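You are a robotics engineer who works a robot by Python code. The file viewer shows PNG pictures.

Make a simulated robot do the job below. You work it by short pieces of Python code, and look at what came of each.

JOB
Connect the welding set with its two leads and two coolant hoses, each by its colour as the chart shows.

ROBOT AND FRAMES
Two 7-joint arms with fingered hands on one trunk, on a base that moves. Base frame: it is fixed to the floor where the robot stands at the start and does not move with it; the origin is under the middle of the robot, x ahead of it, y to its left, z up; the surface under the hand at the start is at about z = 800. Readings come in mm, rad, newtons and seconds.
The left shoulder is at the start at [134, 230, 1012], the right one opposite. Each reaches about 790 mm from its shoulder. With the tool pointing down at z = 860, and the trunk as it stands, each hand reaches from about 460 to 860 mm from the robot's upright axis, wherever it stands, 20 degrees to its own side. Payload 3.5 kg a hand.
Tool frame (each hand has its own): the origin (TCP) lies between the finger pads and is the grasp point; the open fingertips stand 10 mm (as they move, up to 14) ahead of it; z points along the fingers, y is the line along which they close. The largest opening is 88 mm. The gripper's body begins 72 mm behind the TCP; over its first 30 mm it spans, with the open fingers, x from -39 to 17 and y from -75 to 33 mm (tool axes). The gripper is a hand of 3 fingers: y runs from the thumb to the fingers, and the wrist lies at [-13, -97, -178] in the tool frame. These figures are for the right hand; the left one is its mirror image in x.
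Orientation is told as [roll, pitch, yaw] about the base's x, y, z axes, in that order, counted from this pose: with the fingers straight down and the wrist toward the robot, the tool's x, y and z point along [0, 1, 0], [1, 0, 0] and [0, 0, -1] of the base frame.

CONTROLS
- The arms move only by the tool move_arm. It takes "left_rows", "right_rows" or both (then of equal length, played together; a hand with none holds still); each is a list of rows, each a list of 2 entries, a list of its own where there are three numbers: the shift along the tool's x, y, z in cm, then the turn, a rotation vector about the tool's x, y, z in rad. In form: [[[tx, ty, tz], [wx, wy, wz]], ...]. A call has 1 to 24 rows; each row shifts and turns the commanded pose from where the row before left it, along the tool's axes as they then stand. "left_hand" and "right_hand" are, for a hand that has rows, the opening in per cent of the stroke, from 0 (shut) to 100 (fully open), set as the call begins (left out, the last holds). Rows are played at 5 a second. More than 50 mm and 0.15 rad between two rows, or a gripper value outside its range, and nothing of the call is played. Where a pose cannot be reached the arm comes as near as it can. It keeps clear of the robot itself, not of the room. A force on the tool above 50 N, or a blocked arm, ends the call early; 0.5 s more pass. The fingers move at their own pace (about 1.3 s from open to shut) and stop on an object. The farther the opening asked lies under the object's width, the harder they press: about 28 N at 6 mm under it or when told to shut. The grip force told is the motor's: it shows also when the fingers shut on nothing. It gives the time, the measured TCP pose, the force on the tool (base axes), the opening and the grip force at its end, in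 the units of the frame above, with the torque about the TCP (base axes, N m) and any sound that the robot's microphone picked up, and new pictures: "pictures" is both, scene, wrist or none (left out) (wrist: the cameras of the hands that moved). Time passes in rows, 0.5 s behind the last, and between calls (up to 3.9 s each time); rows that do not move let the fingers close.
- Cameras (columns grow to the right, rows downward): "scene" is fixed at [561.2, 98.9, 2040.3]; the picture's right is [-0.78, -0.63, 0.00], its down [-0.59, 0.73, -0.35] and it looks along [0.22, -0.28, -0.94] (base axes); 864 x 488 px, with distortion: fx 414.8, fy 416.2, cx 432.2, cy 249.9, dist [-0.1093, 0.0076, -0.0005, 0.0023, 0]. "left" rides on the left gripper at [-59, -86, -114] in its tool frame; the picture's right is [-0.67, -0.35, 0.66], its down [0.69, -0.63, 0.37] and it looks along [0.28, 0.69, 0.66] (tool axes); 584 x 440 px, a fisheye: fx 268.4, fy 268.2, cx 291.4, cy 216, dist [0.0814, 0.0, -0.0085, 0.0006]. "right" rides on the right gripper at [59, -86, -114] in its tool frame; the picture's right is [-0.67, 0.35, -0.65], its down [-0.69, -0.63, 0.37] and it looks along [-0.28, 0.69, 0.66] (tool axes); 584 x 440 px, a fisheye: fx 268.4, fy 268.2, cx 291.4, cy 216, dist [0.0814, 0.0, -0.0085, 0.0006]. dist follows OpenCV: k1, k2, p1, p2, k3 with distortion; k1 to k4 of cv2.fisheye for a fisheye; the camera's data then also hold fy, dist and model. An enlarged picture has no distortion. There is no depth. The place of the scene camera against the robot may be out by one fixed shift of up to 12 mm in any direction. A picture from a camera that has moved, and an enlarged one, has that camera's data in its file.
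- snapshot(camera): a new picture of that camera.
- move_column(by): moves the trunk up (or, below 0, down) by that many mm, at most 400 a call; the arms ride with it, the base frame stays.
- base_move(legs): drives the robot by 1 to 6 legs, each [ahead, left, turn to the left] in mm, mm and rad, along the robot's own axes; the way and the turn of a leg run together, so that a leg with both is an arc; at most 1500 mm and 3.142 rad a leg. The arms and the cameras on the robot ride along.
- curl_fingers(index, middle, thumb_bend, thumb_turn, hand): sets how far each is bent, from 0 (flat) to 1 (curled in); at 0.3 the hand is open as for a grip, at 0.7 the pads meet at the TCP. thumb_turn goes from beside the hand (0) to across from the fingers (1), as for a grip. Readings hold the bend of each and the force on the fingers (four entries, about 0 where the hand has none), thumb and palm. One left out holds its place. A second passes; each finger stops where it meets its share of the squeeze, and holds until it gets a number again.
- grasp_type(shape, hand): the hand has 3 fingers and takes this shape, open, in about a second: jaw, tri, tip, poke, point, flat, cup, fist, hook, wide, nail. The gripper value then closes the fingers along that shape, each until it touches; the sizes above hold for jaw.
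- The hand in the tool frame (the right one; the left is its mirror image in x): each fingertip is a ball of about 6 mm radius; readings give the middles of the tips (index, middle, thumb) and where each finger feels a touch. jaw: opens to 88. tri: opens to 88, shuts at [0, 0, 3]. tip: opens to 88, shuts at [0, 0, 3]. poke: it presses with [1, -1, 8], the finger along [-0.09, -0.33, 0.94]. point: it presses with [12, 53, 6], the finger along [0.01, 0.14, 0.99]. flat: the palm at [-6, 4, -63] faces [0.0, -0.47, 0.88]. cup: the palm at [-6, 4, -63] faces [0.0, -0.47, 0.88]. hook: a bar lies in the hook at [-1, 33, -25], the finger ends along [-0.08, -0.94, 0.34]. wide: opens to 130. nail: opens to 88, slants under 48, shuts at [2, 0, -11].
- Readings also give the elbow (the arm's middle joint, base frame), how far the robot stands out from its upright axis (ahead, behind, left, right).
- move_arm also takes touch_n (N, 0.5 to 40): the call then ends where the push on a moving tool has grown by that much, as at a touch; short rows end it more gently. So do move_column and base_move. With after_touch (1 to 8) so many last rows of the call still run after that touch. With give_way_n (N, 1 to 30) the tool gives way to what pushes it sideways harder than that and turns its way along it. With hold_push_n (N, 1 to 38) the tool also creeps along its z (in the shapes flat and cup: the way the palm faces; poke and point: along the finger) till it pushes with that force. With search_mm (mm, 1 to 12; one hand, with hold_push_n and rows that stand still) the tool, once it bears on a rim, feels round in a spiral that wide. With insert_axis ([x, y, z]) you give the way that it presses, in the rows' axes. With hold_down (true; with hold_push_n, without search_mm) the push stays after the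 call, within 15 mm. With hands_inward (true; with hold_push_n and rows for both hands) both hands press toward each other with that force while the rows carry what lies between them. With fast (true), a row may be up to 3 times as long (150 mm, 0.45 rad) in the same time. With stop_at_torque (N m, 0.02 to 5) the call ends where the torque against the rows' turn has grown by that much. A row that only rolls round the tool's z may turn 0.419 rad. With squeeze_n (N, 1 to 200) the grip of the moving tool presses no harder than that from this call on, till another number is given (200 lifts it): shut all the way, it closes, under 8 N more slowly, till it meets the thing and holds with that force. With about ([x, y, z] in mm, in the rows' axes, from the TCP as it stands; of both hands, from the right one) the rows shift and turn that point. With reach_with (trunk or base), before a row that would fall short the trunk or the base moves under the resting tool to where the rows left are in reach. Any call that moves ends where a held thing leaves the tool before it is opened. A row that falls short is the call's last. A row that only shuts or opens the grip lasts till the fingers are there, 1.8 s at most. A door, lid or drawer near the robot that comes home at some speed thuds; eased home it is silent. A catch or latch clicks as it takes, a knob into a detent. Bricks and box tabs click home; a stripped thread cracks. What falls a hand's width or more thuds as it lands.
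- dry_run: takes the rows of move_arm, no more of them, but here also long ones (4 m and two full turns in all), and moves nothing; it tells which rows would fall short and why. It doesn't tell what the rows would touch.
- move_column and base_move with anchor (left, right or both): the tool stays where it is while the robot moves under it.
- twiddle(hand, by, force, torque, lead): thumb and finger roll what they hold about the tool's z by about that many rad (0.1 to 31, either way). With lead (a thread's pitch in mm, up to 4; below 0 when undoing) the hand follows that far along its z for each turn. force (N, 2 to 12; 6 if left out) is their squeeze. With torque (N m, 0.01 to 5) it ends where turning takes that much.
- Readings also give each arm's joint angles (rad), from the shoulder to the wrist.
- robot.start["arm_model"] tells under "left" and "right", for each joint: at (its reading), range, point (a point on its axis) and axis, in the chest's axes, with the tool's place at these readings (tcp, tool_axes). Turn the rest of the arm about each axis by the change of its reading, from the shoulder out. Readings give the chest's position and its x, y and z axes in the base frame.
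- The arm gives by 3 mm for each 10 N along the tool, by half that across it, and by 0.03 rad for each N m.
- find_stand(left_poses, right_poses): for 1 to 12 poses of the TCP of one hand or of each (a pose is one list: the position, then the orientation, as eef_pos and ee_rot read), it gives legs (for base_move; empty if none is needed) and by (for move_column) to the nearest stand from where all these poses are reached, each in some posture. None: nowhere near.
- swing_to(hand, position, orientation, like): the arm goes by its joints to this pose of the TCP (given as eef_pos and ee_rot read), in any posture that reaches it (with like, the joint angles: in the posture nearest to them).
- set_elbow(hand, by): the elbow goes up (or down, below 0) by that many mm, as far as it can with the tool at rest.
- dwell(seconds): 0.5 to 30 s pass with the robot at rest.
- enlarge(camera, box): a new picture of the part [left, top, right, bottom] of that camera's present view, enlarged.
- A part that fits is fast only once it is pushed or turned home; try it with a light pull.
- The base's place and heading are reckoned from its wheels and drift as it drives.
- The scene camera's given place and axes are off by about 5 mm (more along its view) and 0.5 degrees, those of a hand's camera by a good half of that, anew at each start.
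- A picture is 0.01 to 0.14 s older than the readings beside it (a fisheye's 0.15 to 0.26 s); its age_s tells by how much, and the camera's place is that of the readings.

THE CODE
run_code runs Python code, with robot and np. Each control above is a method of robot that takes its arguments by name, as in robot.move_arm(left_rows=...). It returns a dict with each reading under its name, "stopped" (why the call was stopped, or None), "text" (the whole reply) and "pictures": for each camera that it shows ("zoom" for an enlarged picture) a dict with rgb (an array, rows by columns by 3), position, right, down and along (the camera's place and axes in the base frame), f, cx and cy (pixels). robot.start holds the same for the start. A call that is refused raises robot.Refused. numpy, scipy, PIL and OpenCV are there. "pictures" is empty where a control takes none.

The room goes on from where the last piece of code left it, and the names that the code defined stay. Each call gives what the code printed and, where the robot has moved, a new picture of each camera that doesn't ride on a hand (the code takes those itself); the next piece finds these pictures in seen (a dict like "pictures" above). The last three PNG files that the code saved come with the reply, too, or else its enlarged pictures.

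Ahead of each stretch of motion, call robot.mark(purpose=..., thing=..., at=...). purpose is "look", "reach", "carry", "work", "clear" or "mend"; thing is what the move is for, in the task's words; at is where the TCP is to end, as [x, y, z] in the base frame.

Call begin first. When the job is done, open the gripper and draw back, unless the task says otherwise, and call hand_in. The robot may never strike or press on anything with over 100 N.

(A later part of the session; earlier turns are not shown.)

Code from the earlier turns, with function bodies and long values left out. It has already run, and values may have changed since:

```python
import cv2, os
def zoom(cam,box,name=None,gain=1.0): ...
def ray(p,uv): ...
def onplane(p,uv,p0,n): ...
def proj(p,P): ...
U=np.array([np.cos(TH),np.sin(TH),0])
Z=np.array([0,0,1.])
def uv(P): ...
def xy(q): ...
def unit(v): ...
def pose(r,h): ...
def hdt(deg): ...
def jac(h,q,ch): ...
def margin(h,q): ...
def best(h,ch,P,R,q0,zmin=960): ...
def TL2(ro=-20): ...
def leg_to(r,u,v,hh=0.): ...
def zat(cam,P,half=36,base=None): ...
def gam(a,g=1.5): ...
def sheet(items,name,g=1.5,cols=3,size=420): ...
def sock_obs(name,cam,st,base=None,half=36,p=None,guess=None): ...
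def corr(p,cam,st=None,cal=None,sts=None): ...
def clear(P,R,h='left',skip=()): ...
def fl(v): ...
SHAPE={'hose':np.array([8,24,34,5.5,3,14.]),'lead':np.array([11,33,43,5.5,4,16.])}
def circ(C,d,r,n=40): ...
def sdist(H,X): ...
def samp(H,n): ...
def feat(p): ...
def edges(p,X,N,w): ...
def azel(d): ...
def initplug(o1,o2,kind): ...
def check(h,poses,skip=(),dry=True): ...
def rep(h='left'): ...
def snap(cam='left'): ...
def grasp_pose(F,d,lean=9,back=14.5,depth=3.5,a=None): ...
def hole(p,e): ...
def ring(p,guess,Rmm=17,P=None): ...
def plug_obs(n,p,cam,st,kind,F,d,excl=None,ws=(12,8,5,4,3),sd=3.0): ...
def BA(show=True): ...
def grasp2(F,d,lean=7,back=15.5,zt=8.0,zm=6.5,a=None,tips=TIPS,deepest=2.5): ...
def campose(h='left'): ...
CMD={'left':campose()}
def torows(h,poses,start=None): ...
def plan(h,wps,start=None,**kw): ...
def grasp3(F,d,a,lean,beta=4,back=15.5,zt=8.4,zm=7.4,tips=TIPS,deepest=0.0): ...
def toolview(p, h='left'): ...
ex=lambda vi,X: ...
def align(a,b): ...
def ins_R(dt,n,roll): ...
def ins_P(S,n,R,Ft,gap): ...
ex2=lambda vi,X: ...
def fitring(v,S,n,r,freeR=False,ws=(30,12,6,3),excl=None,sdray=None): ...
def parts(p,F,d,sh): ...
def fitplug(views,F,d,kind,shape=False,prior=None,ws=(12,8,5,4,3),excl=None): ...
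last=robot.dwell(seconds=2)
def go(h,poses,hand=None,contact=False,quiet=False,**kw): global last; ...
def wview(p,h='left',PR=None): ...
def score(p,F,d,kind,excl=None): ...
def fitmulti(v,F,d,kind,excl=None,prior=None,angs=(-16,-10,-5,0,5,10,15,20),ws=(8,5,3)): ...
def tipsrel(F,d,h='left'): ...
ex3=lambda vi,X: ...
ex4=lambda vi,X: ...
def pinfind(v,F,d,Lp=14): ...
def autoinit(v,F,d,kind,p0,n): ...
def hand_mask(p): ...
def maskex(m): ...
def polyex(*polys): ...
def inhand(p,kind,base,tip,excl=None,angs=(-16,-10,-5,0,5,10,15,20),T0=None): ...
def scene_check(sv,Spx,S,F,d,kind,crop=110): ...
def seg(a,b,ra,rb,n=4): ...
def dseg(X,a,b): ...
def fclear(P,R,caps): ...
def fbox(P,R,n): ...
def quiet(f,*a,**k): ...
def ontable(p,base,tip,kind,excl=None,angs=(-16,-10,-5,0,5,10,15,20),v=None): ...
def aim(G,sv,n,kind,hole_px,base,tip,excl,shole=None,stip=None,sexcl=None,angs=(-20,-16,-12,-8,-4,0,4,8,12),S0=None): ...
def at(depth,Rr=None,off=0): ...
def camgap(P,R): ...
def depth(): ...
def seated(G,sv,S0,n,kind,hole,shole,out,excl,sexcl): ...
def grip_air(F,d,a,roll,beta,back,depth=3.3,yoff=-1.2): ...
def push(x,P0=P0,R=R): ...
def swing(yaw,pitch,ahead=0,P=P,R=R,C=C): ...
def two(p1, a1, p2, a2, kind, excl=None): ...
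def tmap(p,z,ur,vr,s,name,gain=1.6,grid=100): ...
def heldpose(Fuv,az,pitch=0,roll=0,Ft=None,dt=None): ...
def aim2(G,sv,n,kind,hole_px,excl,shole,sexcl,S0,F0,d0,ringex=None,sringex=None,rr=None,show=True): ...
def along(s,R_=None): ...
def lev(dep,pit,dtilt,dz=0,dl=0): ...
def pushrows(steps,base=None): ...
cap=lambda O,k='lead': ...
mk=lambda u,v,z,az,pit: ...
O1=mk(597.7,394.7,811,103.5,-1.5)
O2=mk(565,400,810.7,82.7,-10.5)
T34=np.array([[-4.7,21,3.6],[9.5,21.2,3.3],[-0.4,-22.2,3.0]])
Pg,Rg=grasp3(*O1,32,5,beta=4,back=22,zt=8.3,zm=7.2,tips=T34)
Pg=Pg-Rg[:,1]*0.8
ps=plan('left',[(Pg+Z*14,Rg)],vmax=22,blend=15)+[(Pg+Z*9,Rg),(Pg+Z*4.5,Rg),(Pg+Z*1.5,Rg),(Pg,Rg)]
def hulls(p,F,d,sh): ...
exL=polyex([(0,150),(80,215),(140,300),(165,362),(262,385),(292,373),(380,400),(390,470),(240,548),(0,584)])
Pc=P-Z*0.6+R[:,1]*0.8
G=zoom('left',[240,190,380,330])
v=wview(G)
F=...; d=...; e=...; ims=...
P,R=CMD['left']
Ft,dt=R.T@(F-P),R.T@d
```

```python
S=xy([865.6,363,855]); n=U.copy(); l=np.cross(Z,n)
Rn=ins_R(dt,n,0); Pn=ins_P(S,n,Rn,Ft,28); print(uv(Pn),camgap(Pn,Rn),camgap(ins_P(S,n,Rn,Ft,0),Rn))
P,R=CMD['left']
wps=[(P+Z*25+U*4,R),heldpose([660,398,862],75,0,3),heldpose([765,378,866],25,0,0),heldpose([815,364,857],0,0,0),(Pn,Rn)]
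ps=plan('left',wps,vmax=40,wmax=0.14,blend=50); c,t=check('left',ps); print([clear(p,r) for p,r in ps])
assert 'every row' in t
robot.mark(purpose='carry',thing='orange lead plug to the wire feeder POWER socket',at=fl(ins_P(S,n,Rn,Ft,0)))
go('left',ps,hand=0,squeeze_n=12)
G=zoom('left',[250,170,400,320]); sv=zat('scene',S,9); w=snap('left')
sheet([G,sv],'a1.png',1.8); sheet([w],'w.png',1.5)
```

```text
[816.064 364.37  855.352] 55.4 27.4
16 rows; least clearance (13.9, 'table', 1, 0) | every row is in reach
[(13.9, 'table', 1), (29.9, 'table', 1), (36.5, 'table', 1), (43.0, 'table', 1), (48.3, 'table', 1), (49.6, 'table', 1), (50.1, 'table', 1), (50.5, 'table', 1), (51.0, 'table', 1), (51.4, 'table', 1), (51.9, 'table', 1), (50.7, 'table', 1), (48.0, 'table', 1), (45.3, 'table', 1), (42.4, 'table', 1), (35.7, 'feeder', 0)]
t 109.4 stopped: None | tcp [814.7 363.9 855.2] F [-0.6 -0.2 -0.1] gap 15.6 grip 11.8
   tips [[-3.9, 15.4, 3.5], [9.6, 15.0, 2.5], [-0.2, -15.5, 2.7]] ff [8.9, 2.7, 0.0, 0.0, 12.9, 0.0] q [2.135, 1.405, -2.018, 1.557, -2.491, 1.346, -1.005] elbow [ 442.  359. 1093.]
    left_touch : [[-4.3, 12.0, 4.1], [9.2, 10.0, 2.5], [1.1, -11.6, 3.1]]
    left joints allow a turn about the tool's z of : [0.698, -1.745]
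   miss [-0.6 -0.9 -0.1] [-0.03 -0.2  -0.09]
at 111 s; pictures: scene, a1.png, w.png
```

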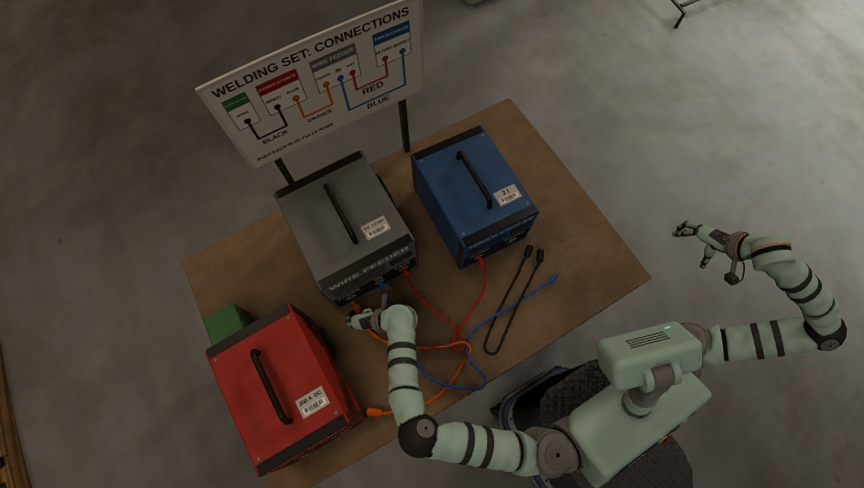

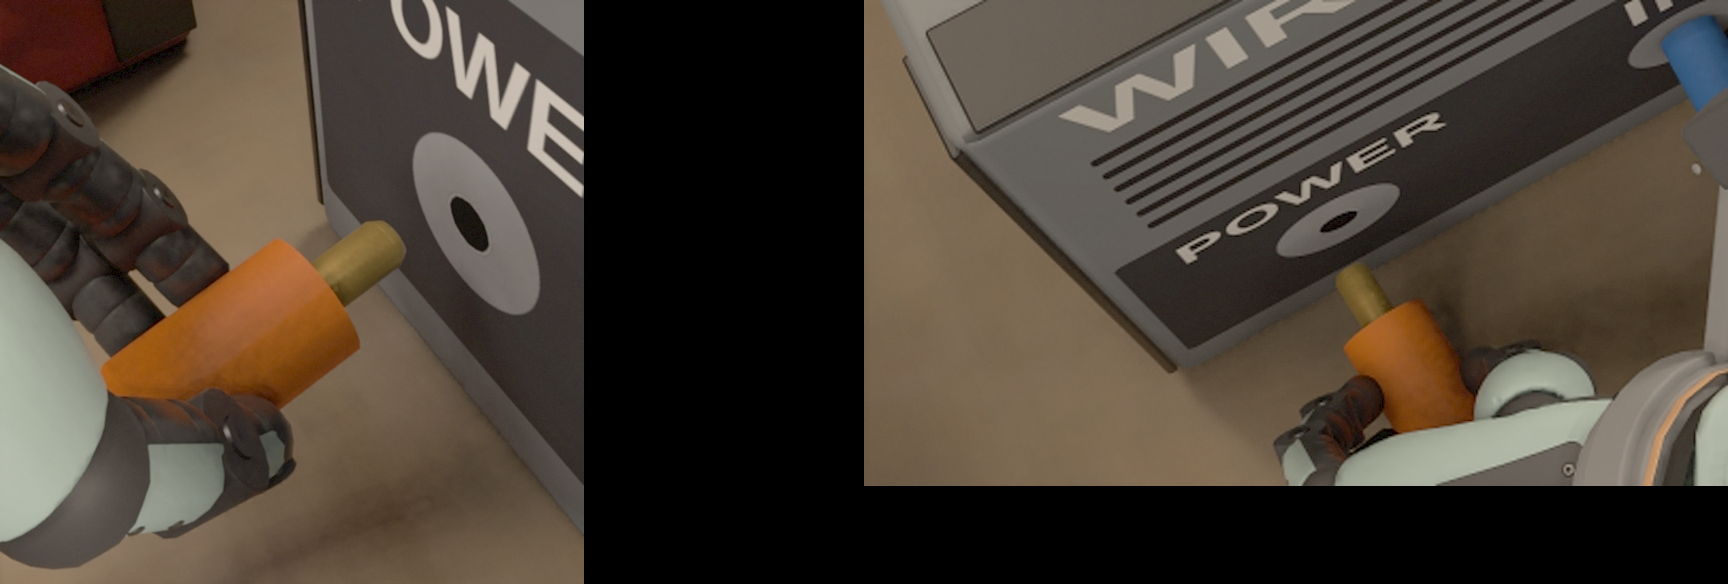

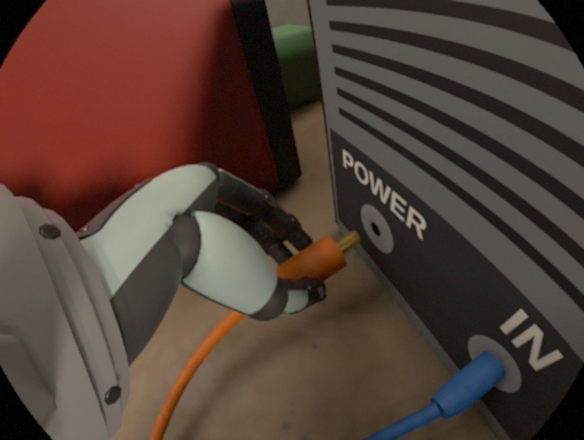

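```python
v=wview(G); S1=onplane(v,(470,224),S,n); x,im1,e=fitring(v,S1,n,17.5,freeR=True,ws=(20,10,5,3)); print('hand',uv(x[:3]).round(1),x[3],e)
x2,im3,e=fitring(v,x[:3],n,4.8,freeR=True,ws=(6,4,3)); print('hole',x2[3],e)
vs=corr(sv,'scene'); S1=onplane(vs,(474,222),S,n); x,im2,e=fitring(vs,S1,n,17.5,freeR=True,ws=(12,8,5,3)); print('scene',uv(x[:3]).round(1),x[3],e)
sheet([im1,im2],'b.png',1.8)
RL=float(x[3])
exA=polyex([(0,60),(60,190),(108,395),(195,392),(250,390),(295,430),(296,470),(150,560),(0,584)])
sexA=polyex([(410,486),(410,420),(490,372),(522,385),(520,430),(606,420),(594,365),(650,340),(864,340),(864,486)])
Ft,dt,im=inhand(G,'lead',(325,285),(398,236),exA,angs=(-12,-8,-4,0,4,8)); P,R=CMD['left']
S,Ft,dt=aim2(G,sv,n,'lead',(470,224),exA,(474,222),sexA,S,P+R@Ft,R@dt,rr=RL)
```

```text
hand [865.8 363.5 854.1] 16.510248043981417 0.05113345949411452
hole 4.660267453296082 0.029970075200830414
scene [866.  365.2 857.8] 16.415480851592317 0.01866268730468923
scores [(-12, 177, 0.07), (-8, 176, 0.1), (-4, 156, 0.09), (0, 149, 0.1), (4, 144, 0.1), (8, 150, 0.12)]
F [-17.    3.8  14.7] d [-0.892  0.169  0.419] tilt 25.2 yaw 9.7 tips(along,y,deep) [[-14.4, 14.3, -4.5], [-26.9, 16.0, 0.3], [-23.3, -15.6, -3.7]]
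socket [865.4 363.  854.8] err 0.47 0.09 scene hole px [[474. 220.]]
joint: tip-socket (ahead,left,up) [-12.2   3.6   1.3] pin yaw,pitch [5.4 9. ]
crossed: tip-socket (ahead,left,up) [-12.3   3.5   1.6] pin yaw,pitch [ 4.9 10.2]
   rays [0.1, 0.1]
tips(along,left,up) [[-14.1, 15.0, 3.2], [-26.9, 16.4, -1.2], [-22.3, -15.0, 3.2]]
at 111 s; pictures: b.png, a1.png
```

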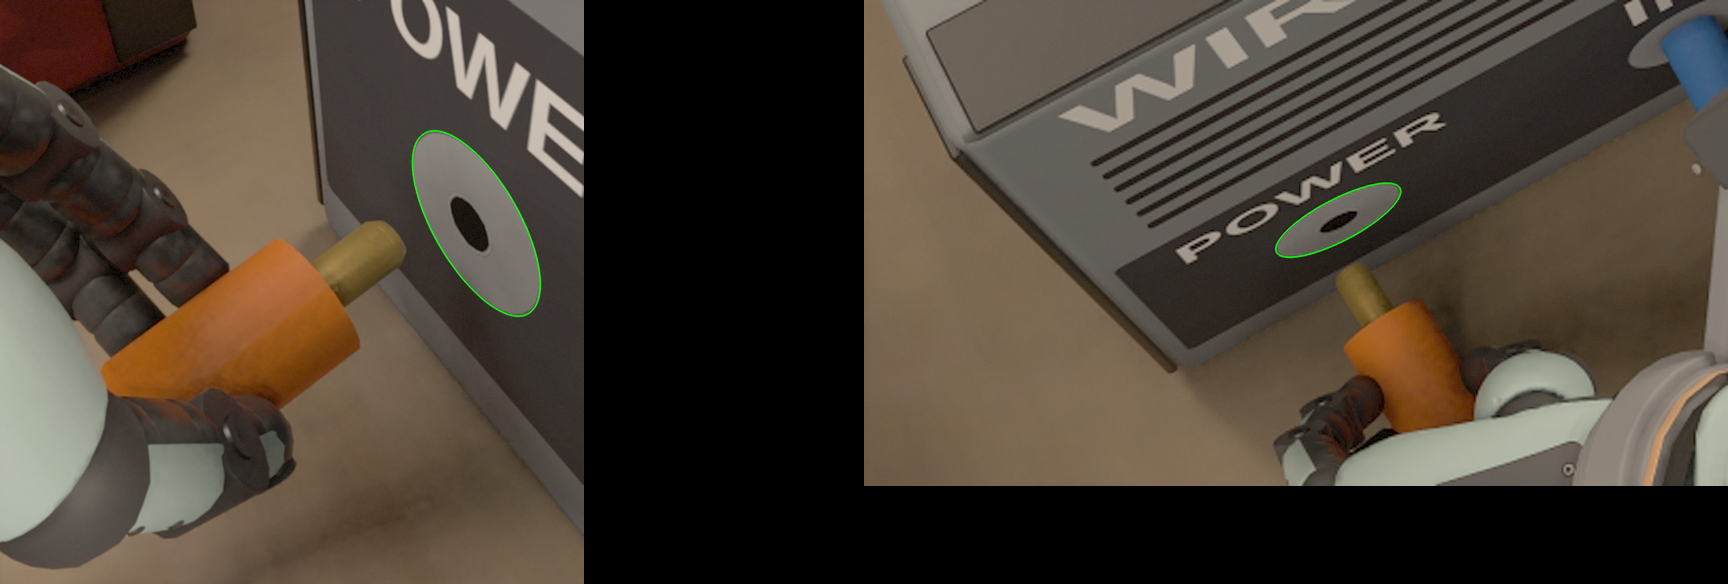

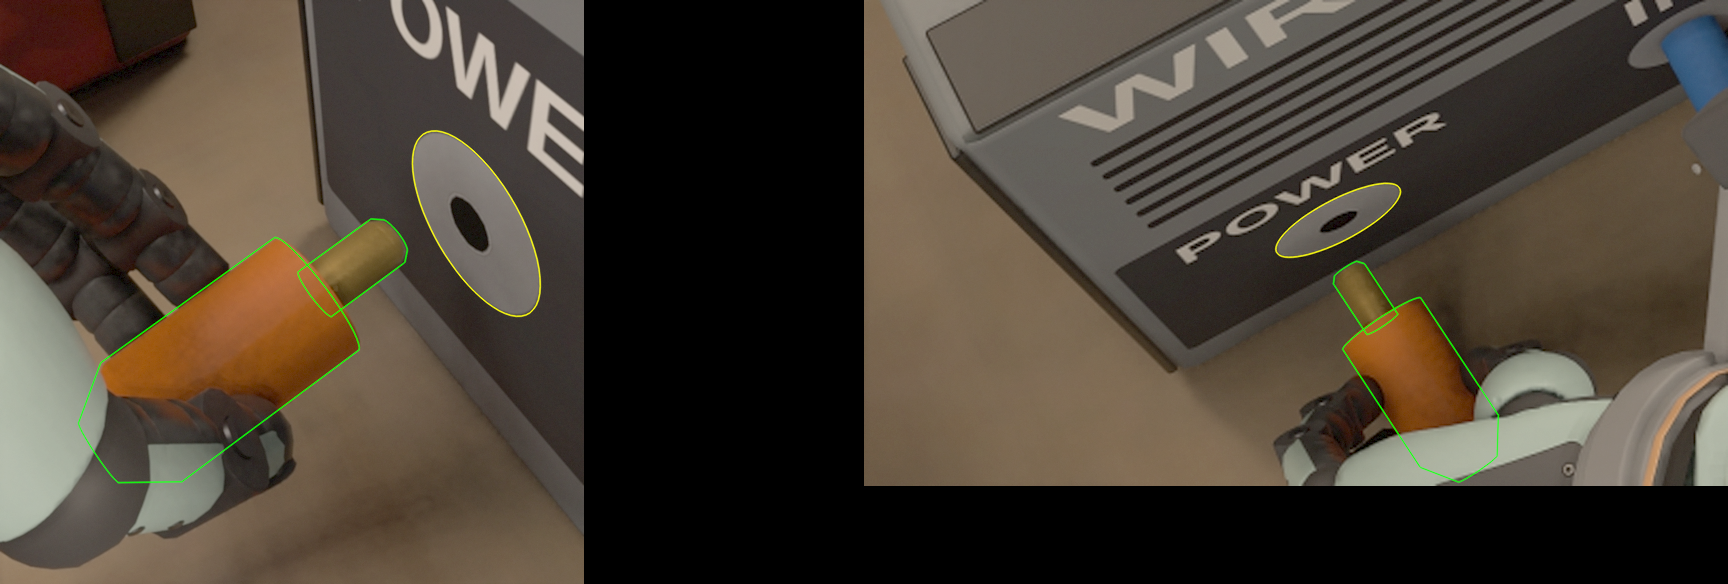

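```python
Lp=16; tip_t=Ft+dt*Lp; Rn=ins_R(dt,n,0); print(camgap(*at(16)),camgap(*at(22)))
ps=plan('left',[at(-3.5)],vmax=6,wmax=0.07,blend=6); check('left',ps)
go('left',ps); depth()
G=zoom('left',[250,170,400,320]); sv=zat('scene',S,9); P,R=CMD['left']; sheet([G,sv],'b.png',1.8)
```

```text
13.0 7.0
4 rows; least clearance (26.0, 'feeder', 0, 3) | every row is in reach
t 111.8 stopped: None | tcp [824.7 363.  860. ] F [-1.5 -1.8 -1.5] gap 14.9 grip 12.5
   tips [[-6.8, 13.6, 4.7], [9.6, 15.0, 2.5], [0.5, -14.7, 3.7]] ff [7.4, 2.6, 0.1, 0.1, 11.5, 0.1] q [2.15, 1.339, -2.014, 1.391, -2.302, 1.351, -1.33] elbow [ 457.  345. 1096.]
    left_touch : [[-5.7, 11.2, 4.2], [8.5, 10.6, 3.3], [2.3, -11.5, 2.8]]
    left joints allow a turn about the tool's z of : [1.396, -1.047]
   miss [-0.4  0.7 -0.8] [-0.3   0.16  0.05]
tip (in,left,up) [-3.9  0.7 -0.8]
at 112 s; pictures: scene, b.png
```

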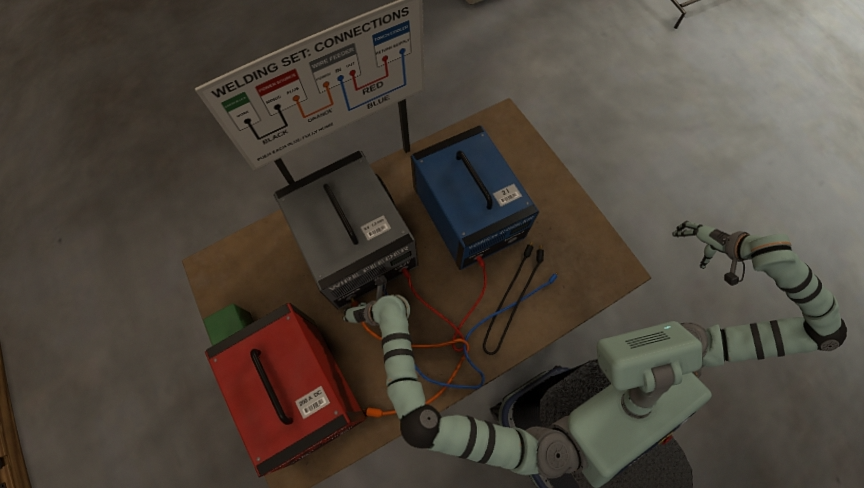

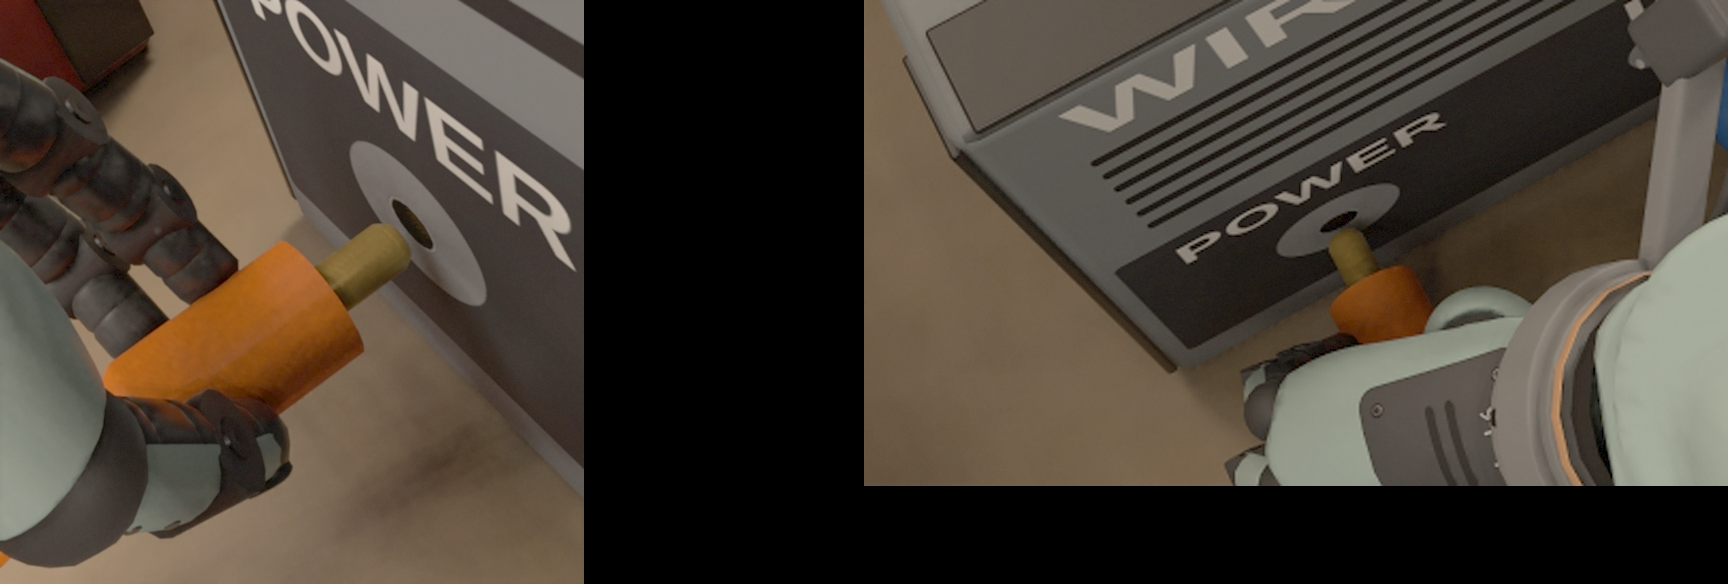

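```python
sexA=polyex([(380,486),(380,370),(470,335),(492,342),(563,335),(565,310),(600,285),(864,240),(864,486)])
S,Ft,dt=aim2(G,sv,n,'lead',(412,224),exA,(474,221),sexA,S,P+R@Ft,R@dt,rr=16.42,ringex=lambda X:np.linalg.norm(X-[385,245],axis=1)<42,sringex=lambda X:np.linalg.norm(X-[487,245],axis=1)<28)
```

```text
socket [865.5 362.8 854.7] err 0.46 0.07 scene hole px [[473.9 219.9]]
joint: tip-socket (ahead,left,up) [-3.2  1.2 -3. ] pin yaw,pitch [ 1.1 -2.5]
crossed: tip-socket (ahead,left,up) [-3.2  1.2 -2.9] pin yaw,pitch [ 1.1 -2.5]
   rays [0.1, 0.1]
tips(along,left,up) [[-11.9, 12.6, 5.1], [-27.3, 16.6, 0.0], [-23.5, -14.2, 2.7]]
at 112 s; pictures: a1.png
```

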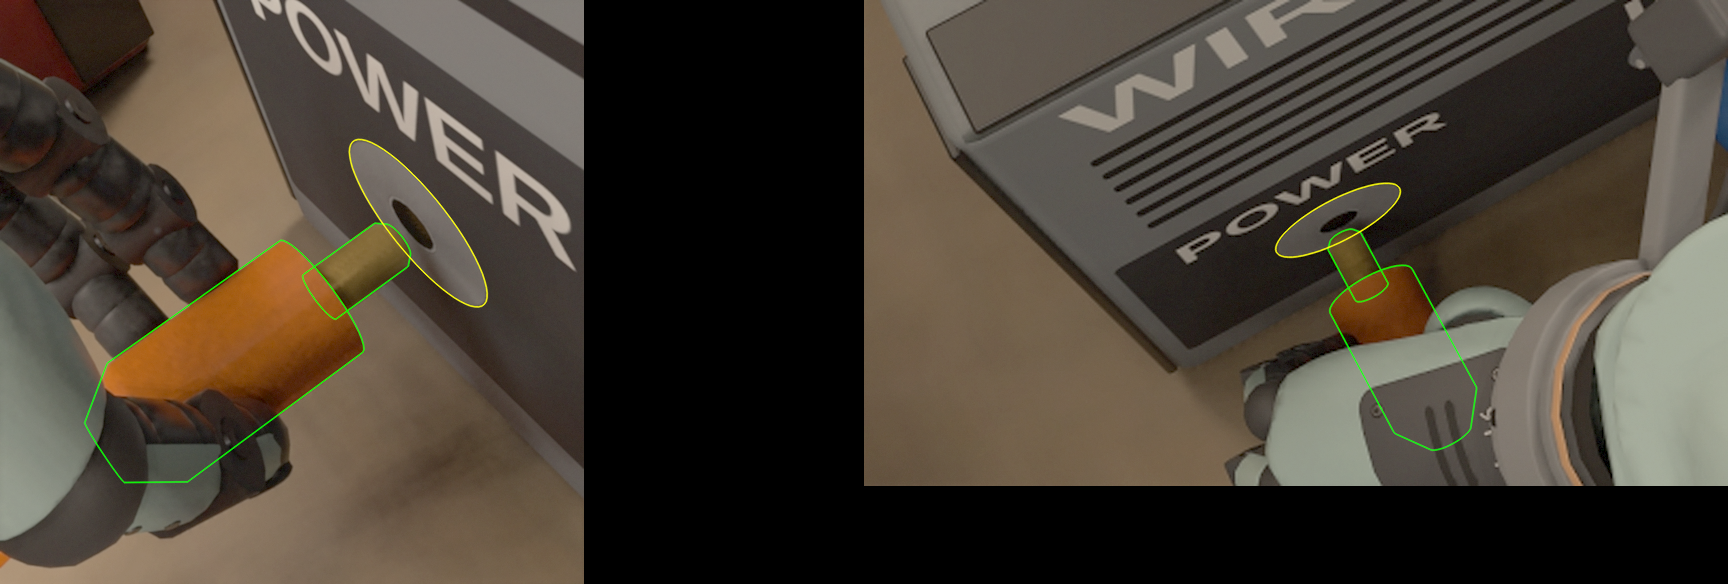

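```python
tip_t=Ft+dt*Lp; Rn=ins_R(dt,n,0)
ps=[at(-2.8,off=Z*0.7),at(-1.2,off=Z*0.7),at(1.5,off=Z*0.7),at(4.5,off=Z*0.5),at(7.5,off=Z*0.3),at(10,off=Z*0.2)]
go('left',ps,contact=True,touch_n=5); depth()
G=zoom('left',[250,170,400,320]); sv=zat('scene',S,9); sheet([G,sv],'b.png',1.8)
```

```text
t 114.1 stopped: stopped in row 6 (left hand): the force on the tool changed by as much as was asked; the commanded pose now lies on the row's line, as far along as the tool got | tcp [833.9 362.9 860.6] F [-0.7 -2.7 -1.6] gap 14.8 grip 11.6
   tips [[-5.9, 13.8, 2.4], [9.6, 15.0, 2.5], [-0.1, -15.0, 2.6]] ff [7.0, 1.9, 0.1, 0.0, 11.2, 0.0] q [2.133, 1.337, -1.997, 1.382, -2.323, 1.304, -1.297] elbow [ 458.  346. 1091.]
    left_touch : [[-5.8, 11.0, 5.2], [9.4, 9.5, 2.6], [1.3, -10.8, 3.8]]
    left joints allow a turn about the tool's z of : [2.618, -1.047]
    stopped in row 6 (left hand) : the force on the tool changed by as much as was asked; the commanded pose now lies on the row's line, as far along as the tool got
   miss [-4.  -0.3 -0.3] [ 0.2  -0.12  0.04]
tip (in,left,up) [ 6.  -0.3 -0.1]
at 114 s; pictures: scene, b.png
```

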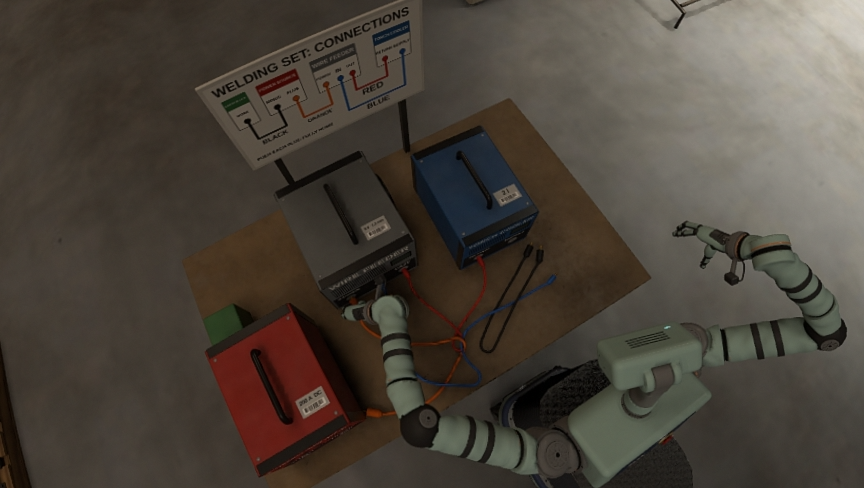

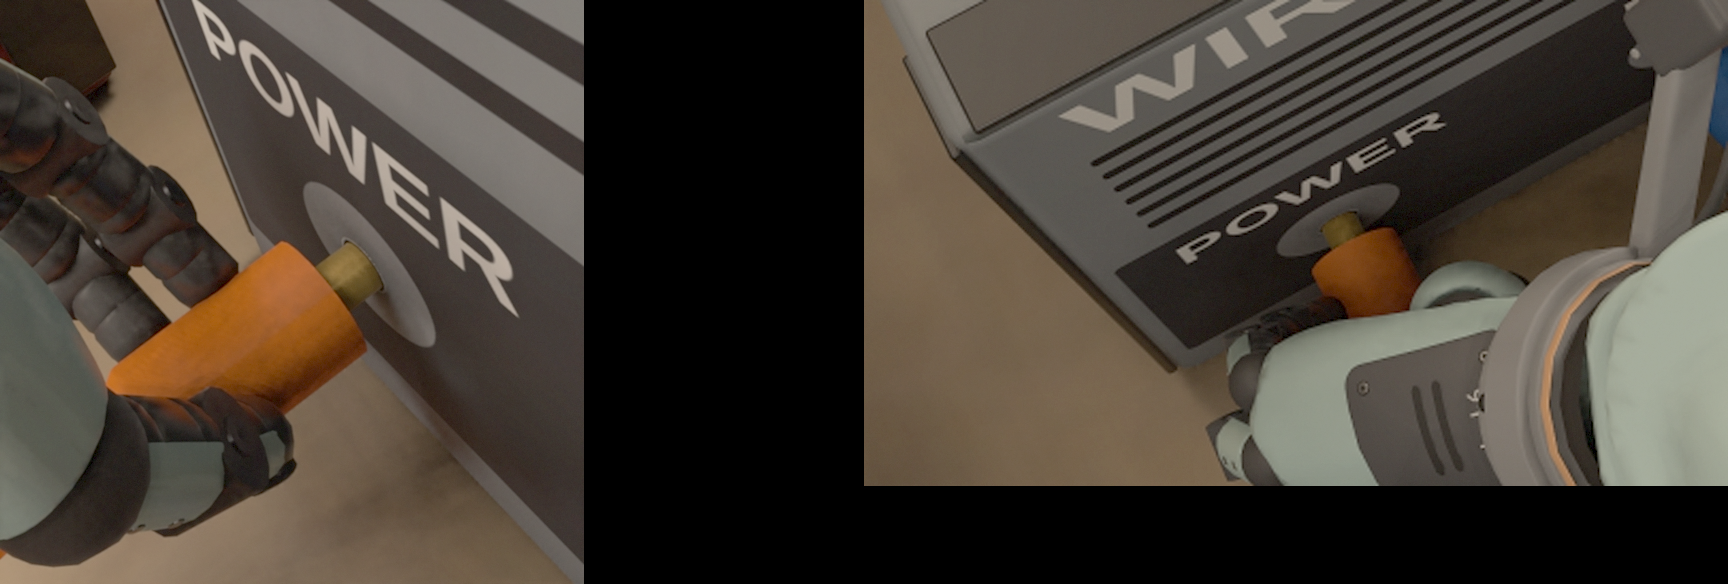

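```python
def seat2(G,sv,S0,n,kind,hole,shole,out,excl,sexcl,rr=16.42):
    Pm=(campose()[0]+pose(last,'left')[0])/2; R=pose(last,'left')[1]; v=wview(G,PR=(Pm,R)); o=np.array(v['position']); l=np.cross(Z,n)
    S1=o+ray(v,hole)[0]*np.linalg.norm(S0-o); Hs=hulls(v,S1-n*out,n,SHAPE[kind])
    S2,_,e=fitring(v,S1,n,rr,ws=(10,6,4,3),excl=lambda X:(sdist(Hs[0],X)<6)|(sdist(Hs[1],X)<6))
    vs=corr(sv,'scene'); vs['position']=vs['position']-(onplane(vs,shole,S2,vs['along'])-S2)
    F,d,_,ims,e=fitplug([v,vs],S2-n*out,n,kind,excl=lambda vi,X:(excl if vi==0 else sexcl)(0,X)|(((proj([v,vs][vi],S2-n*1.5)[0]-X)@unit(np.diff(proj([v,vs][vi],[S2-n*10,S2]),axis=0)[0])<0)&(out>3)),ws=(10,7,5,3,3),prior=lambda F_,d_:np.array([(F_+d_*out-S2)@l,(F_+d_*out-S2)[2]])/0.15)
    print('socket',uv(S2).round(1),'face (ahead,left,up)',np.array([(F-S2)@n,(F-S2)@l,(F-S2)[2]]).round(1),'yaw,pitch',np.degrees([np.arcsin(d@l),np.arcsin(d[2])]).round(1),'err',round(e,2))
    T_=Pm+np.array(last['left_fingertips'])@R.T-F; print('tips',np.c_[T_@n,T_@l,T_[:,2]].round(1).tolist())
    sheet(ims,'a1.png',1.8); return S2,F,d
sexB=polyex([(360,486),(360,330),(450,296),(480,305),(485,318),(547,312),(550,285),(590,260),(864,220),(864,486)])
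S2,F,d=seat2(G,sv,S,n,'lead',(362,264),(474,220),10,exA,sexB)
```

```text
socket [864.9 362.4 854.4] face (ahead,left,up) [-8.6  0.1 -0.3] yaw,pitch [-0.3  2.2] err 0.1
tips [[-14.5, 13.1, 7.2], [-28.1, 16.6, 0.4], [-24.3, -14.5, 4.4]]
at 114 s; pictures: a1.png
```

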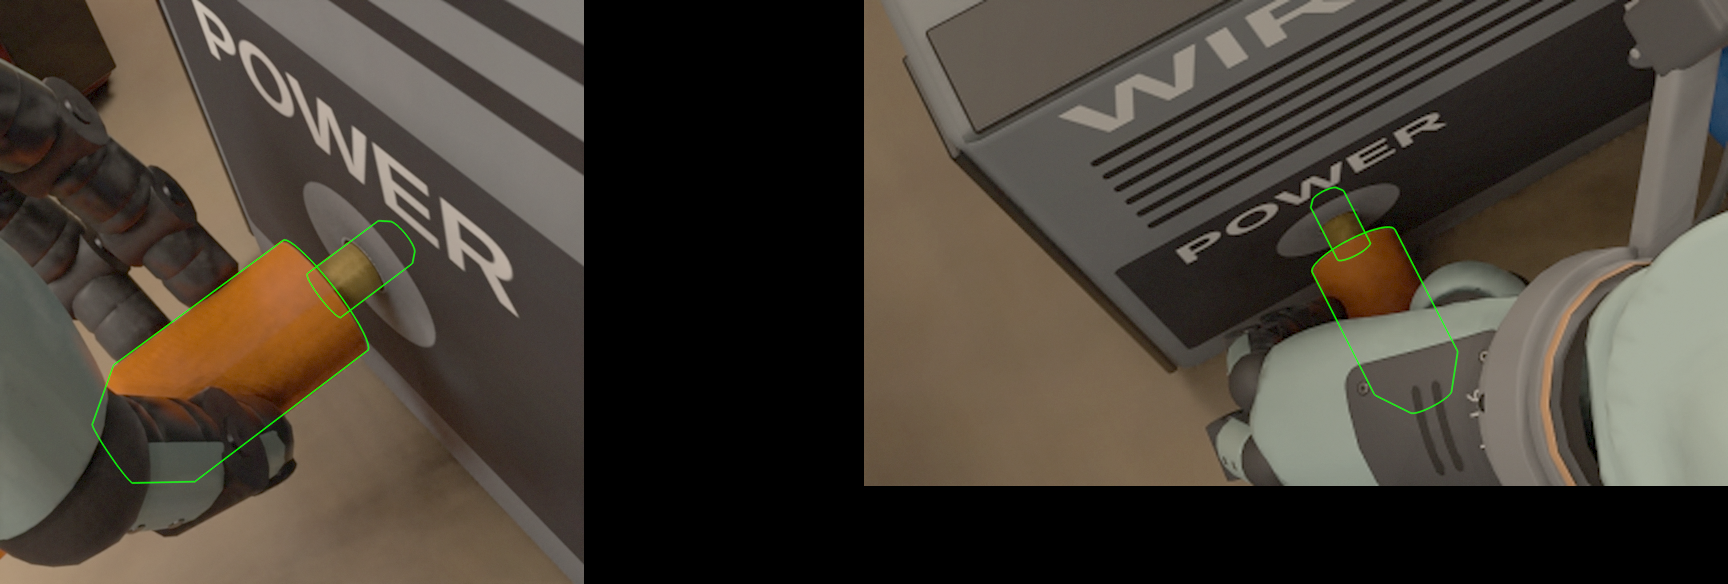

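```python
robot.mark(purpose='work',thing='press the orange lead plug home in POWER',at=fl(CMD['left'][0]+n*9-Z*4))
gc=Ft-dt*22; B0=CMD['left']
ps=pushrows([(0.3,0,0,0),(0.8,0,-3.5,0),(1.2,0,-7,0)],B0)
go('left',ps,hand=0,contact=True,squeeze_n=2); CMD['left']=ps[-1]
G=zoom('left',[250,170,400,320]); sv=zat('scene',S,9); sheet([G,sv],'b.png',1.8)
```

```text
t 115.2 stopped: None | tcp [834.8 363.5 856.5] F [-3.  -0.8  2.9] gap 17.7 grip 1.7
   tips [[-5.3, 15.2, 3.9], [9.4, 15.1, 2.7], [0.2, -16.5, 3.2]] ff [3.6, 0.0, 0.1, 0.0, 4.9, 0.0] q [2.119, 1.328, -1.993, 1.372, -2.323, 1.292, -1.288] elbow [ 462.  346. 1090.]
    left_touch : [[-5.1, 11.2, 5.1], None, [0.7, -11.6, 4.0]]
    left joints allow a turn about the tool's z of : [2.618, -1.047]
   miss [0.7 0.3 2.7] [-0.03 -0.05 -0.23]
at 115 s; pictures: scene, b.png
```

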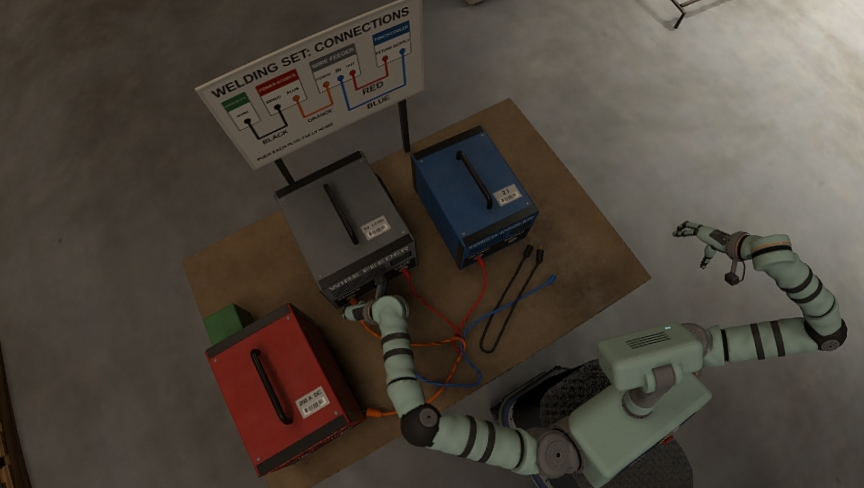

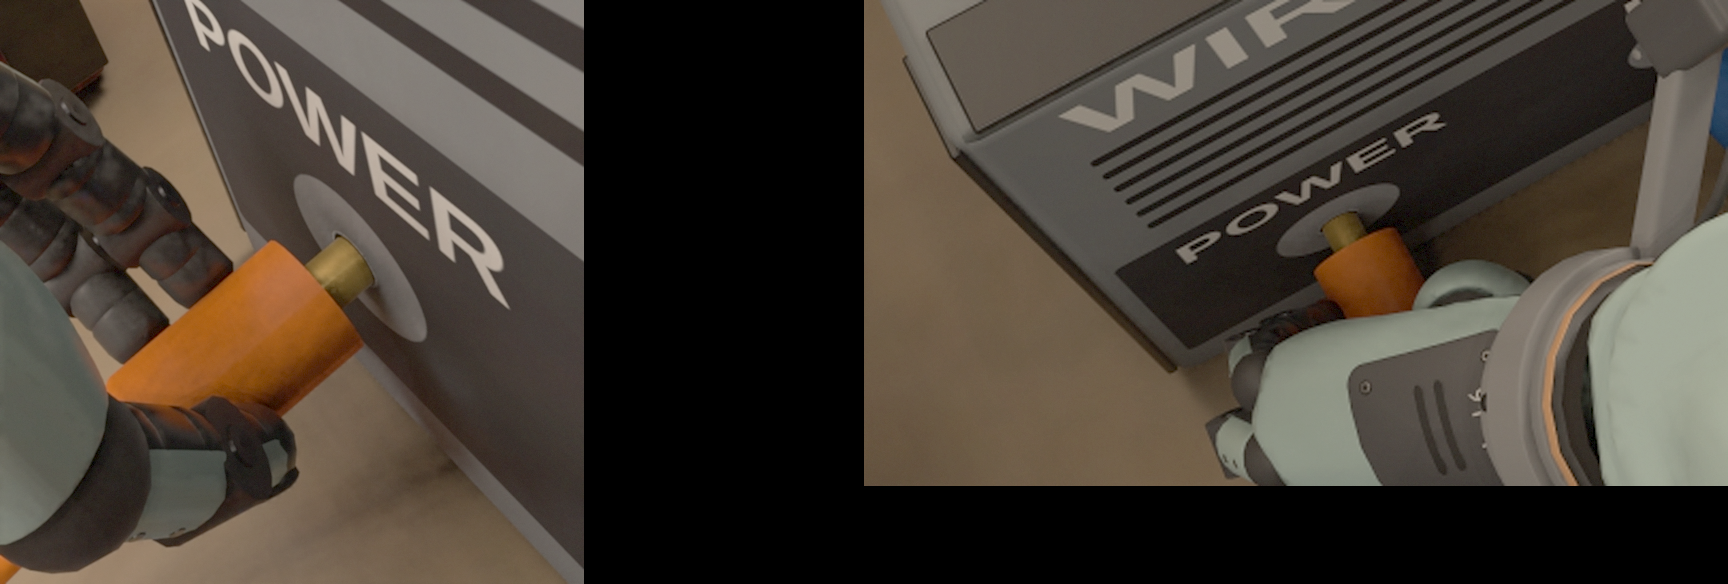

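```python
S2,F,d=seat2(G,sv,S,n,'lead',(353,258),(474,220),9,exA,sexB)
print(tipsrel(F,d))
```

```text
socket [865.7 362.7 853.1] face (ahead,left,up) [-8.5 -0.2 -0.8] yaw,pitch [1.3 5.7] err 0.06
tips [[-13.0, 14.7, 3.2], [-26.6, 16.9, -2.0], [-23.5, -15.7, 1.3]]
[[-13.3, 14.7, 1.8], [-27.4, 17.2, -2.1], [-24.5, -15.4, 1.0]]
at 115 s; pictures: a1.png
```

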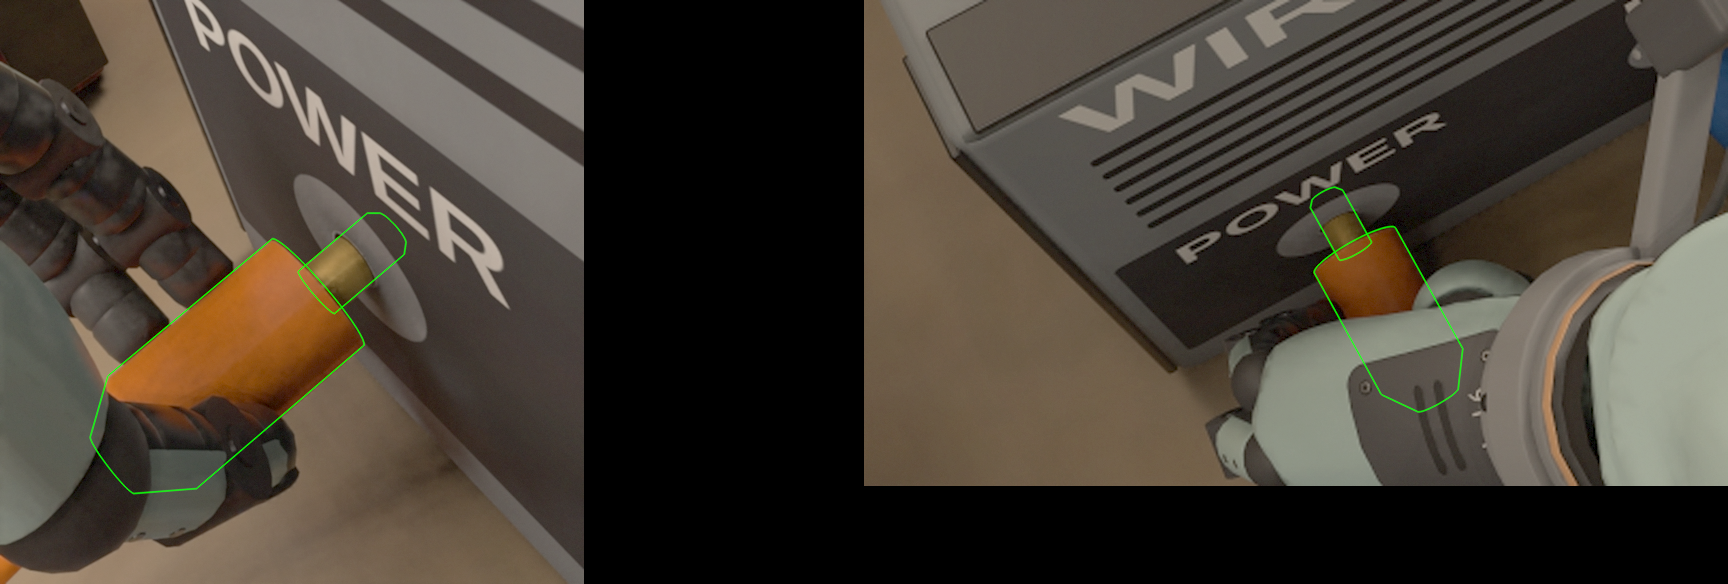

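```python
B0=CMD['left']
go('left',pushrows([(0,0,-1,0),(0.5,0,-3.2,0)],B0),hand=27,contact=True)
G=zoom('left',[250,170,400,320]); sv=zat('scene',S,9); sheet([G,sv],'b.png',1.8)
```

```text
t 117.1 stopped: None | tcp [836.6 363.8 850.8] F [ 0.1 -1.1  0.5] gap 24.7 grip 0.1
   tips [[-4.7, 18.4, 3.1], [8.3, 17.6, 2.8], [0.3, -19.9, 2.5]] ff [0.1, 0.0, 0.1, 0.0, 0.6, 0.1] q [2.108, 1.325, -1.993, 1.372, -2.325, 1.285, -1.279] elbow [ 460.  345. 1088.]
    left_touch : [None, None, [1.8, -13.9, 0.6]]
    left joints allow a turn about the tool's z of : [2.618, -1.047]
   miss [1.6 0.8 0.5] [-0.    0.   -0.23]
at 117 s; pictures: scene, b.png
```

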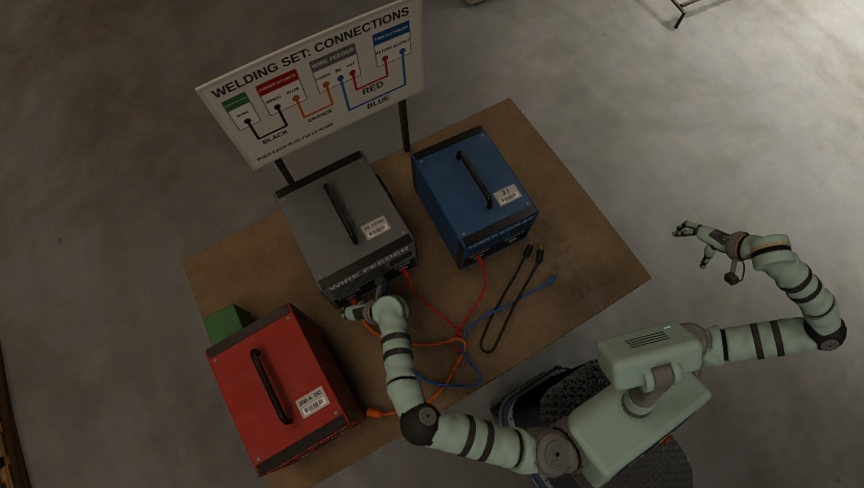

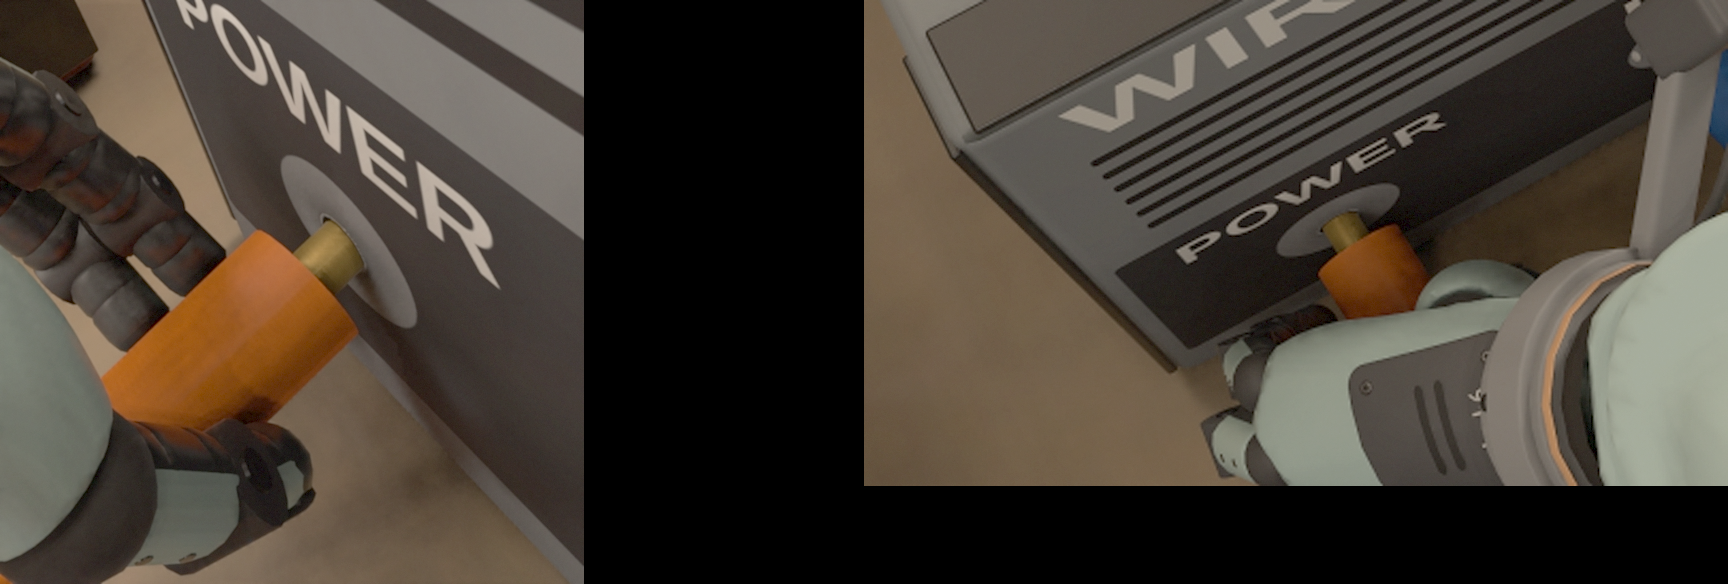

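```python
exC=polyex([(0,60),(60,190),(112,415),(200,420),(270,420),(315,460),(315,510),(180,580),(0,584)])
S2,F,d=seat2(G,sv,S,n,'lead',(341,243),(474,220),9,exC,sexB)
print(tipsrel(F,d), uv(CMD['left'][0]))
```

```text
socket [865.8 363.1 853.4] face (ahead,left,up) [-11.6  -1.2   1.4] yaw,pitch [ 4.7 -9.9] err 0.13
tips [[-9.1, 19.1, -4.3], [-20.9, 20.3, -9.6], [-20.1, -17.9, -6.0]]
[[-8.2, 19.1, -6.3], [-18.8, 21.2, -13.6], [-21.7, -16.9, -10.4]] [835.019 362.995 850.677]
at 117 s; pictures: a1.png
```

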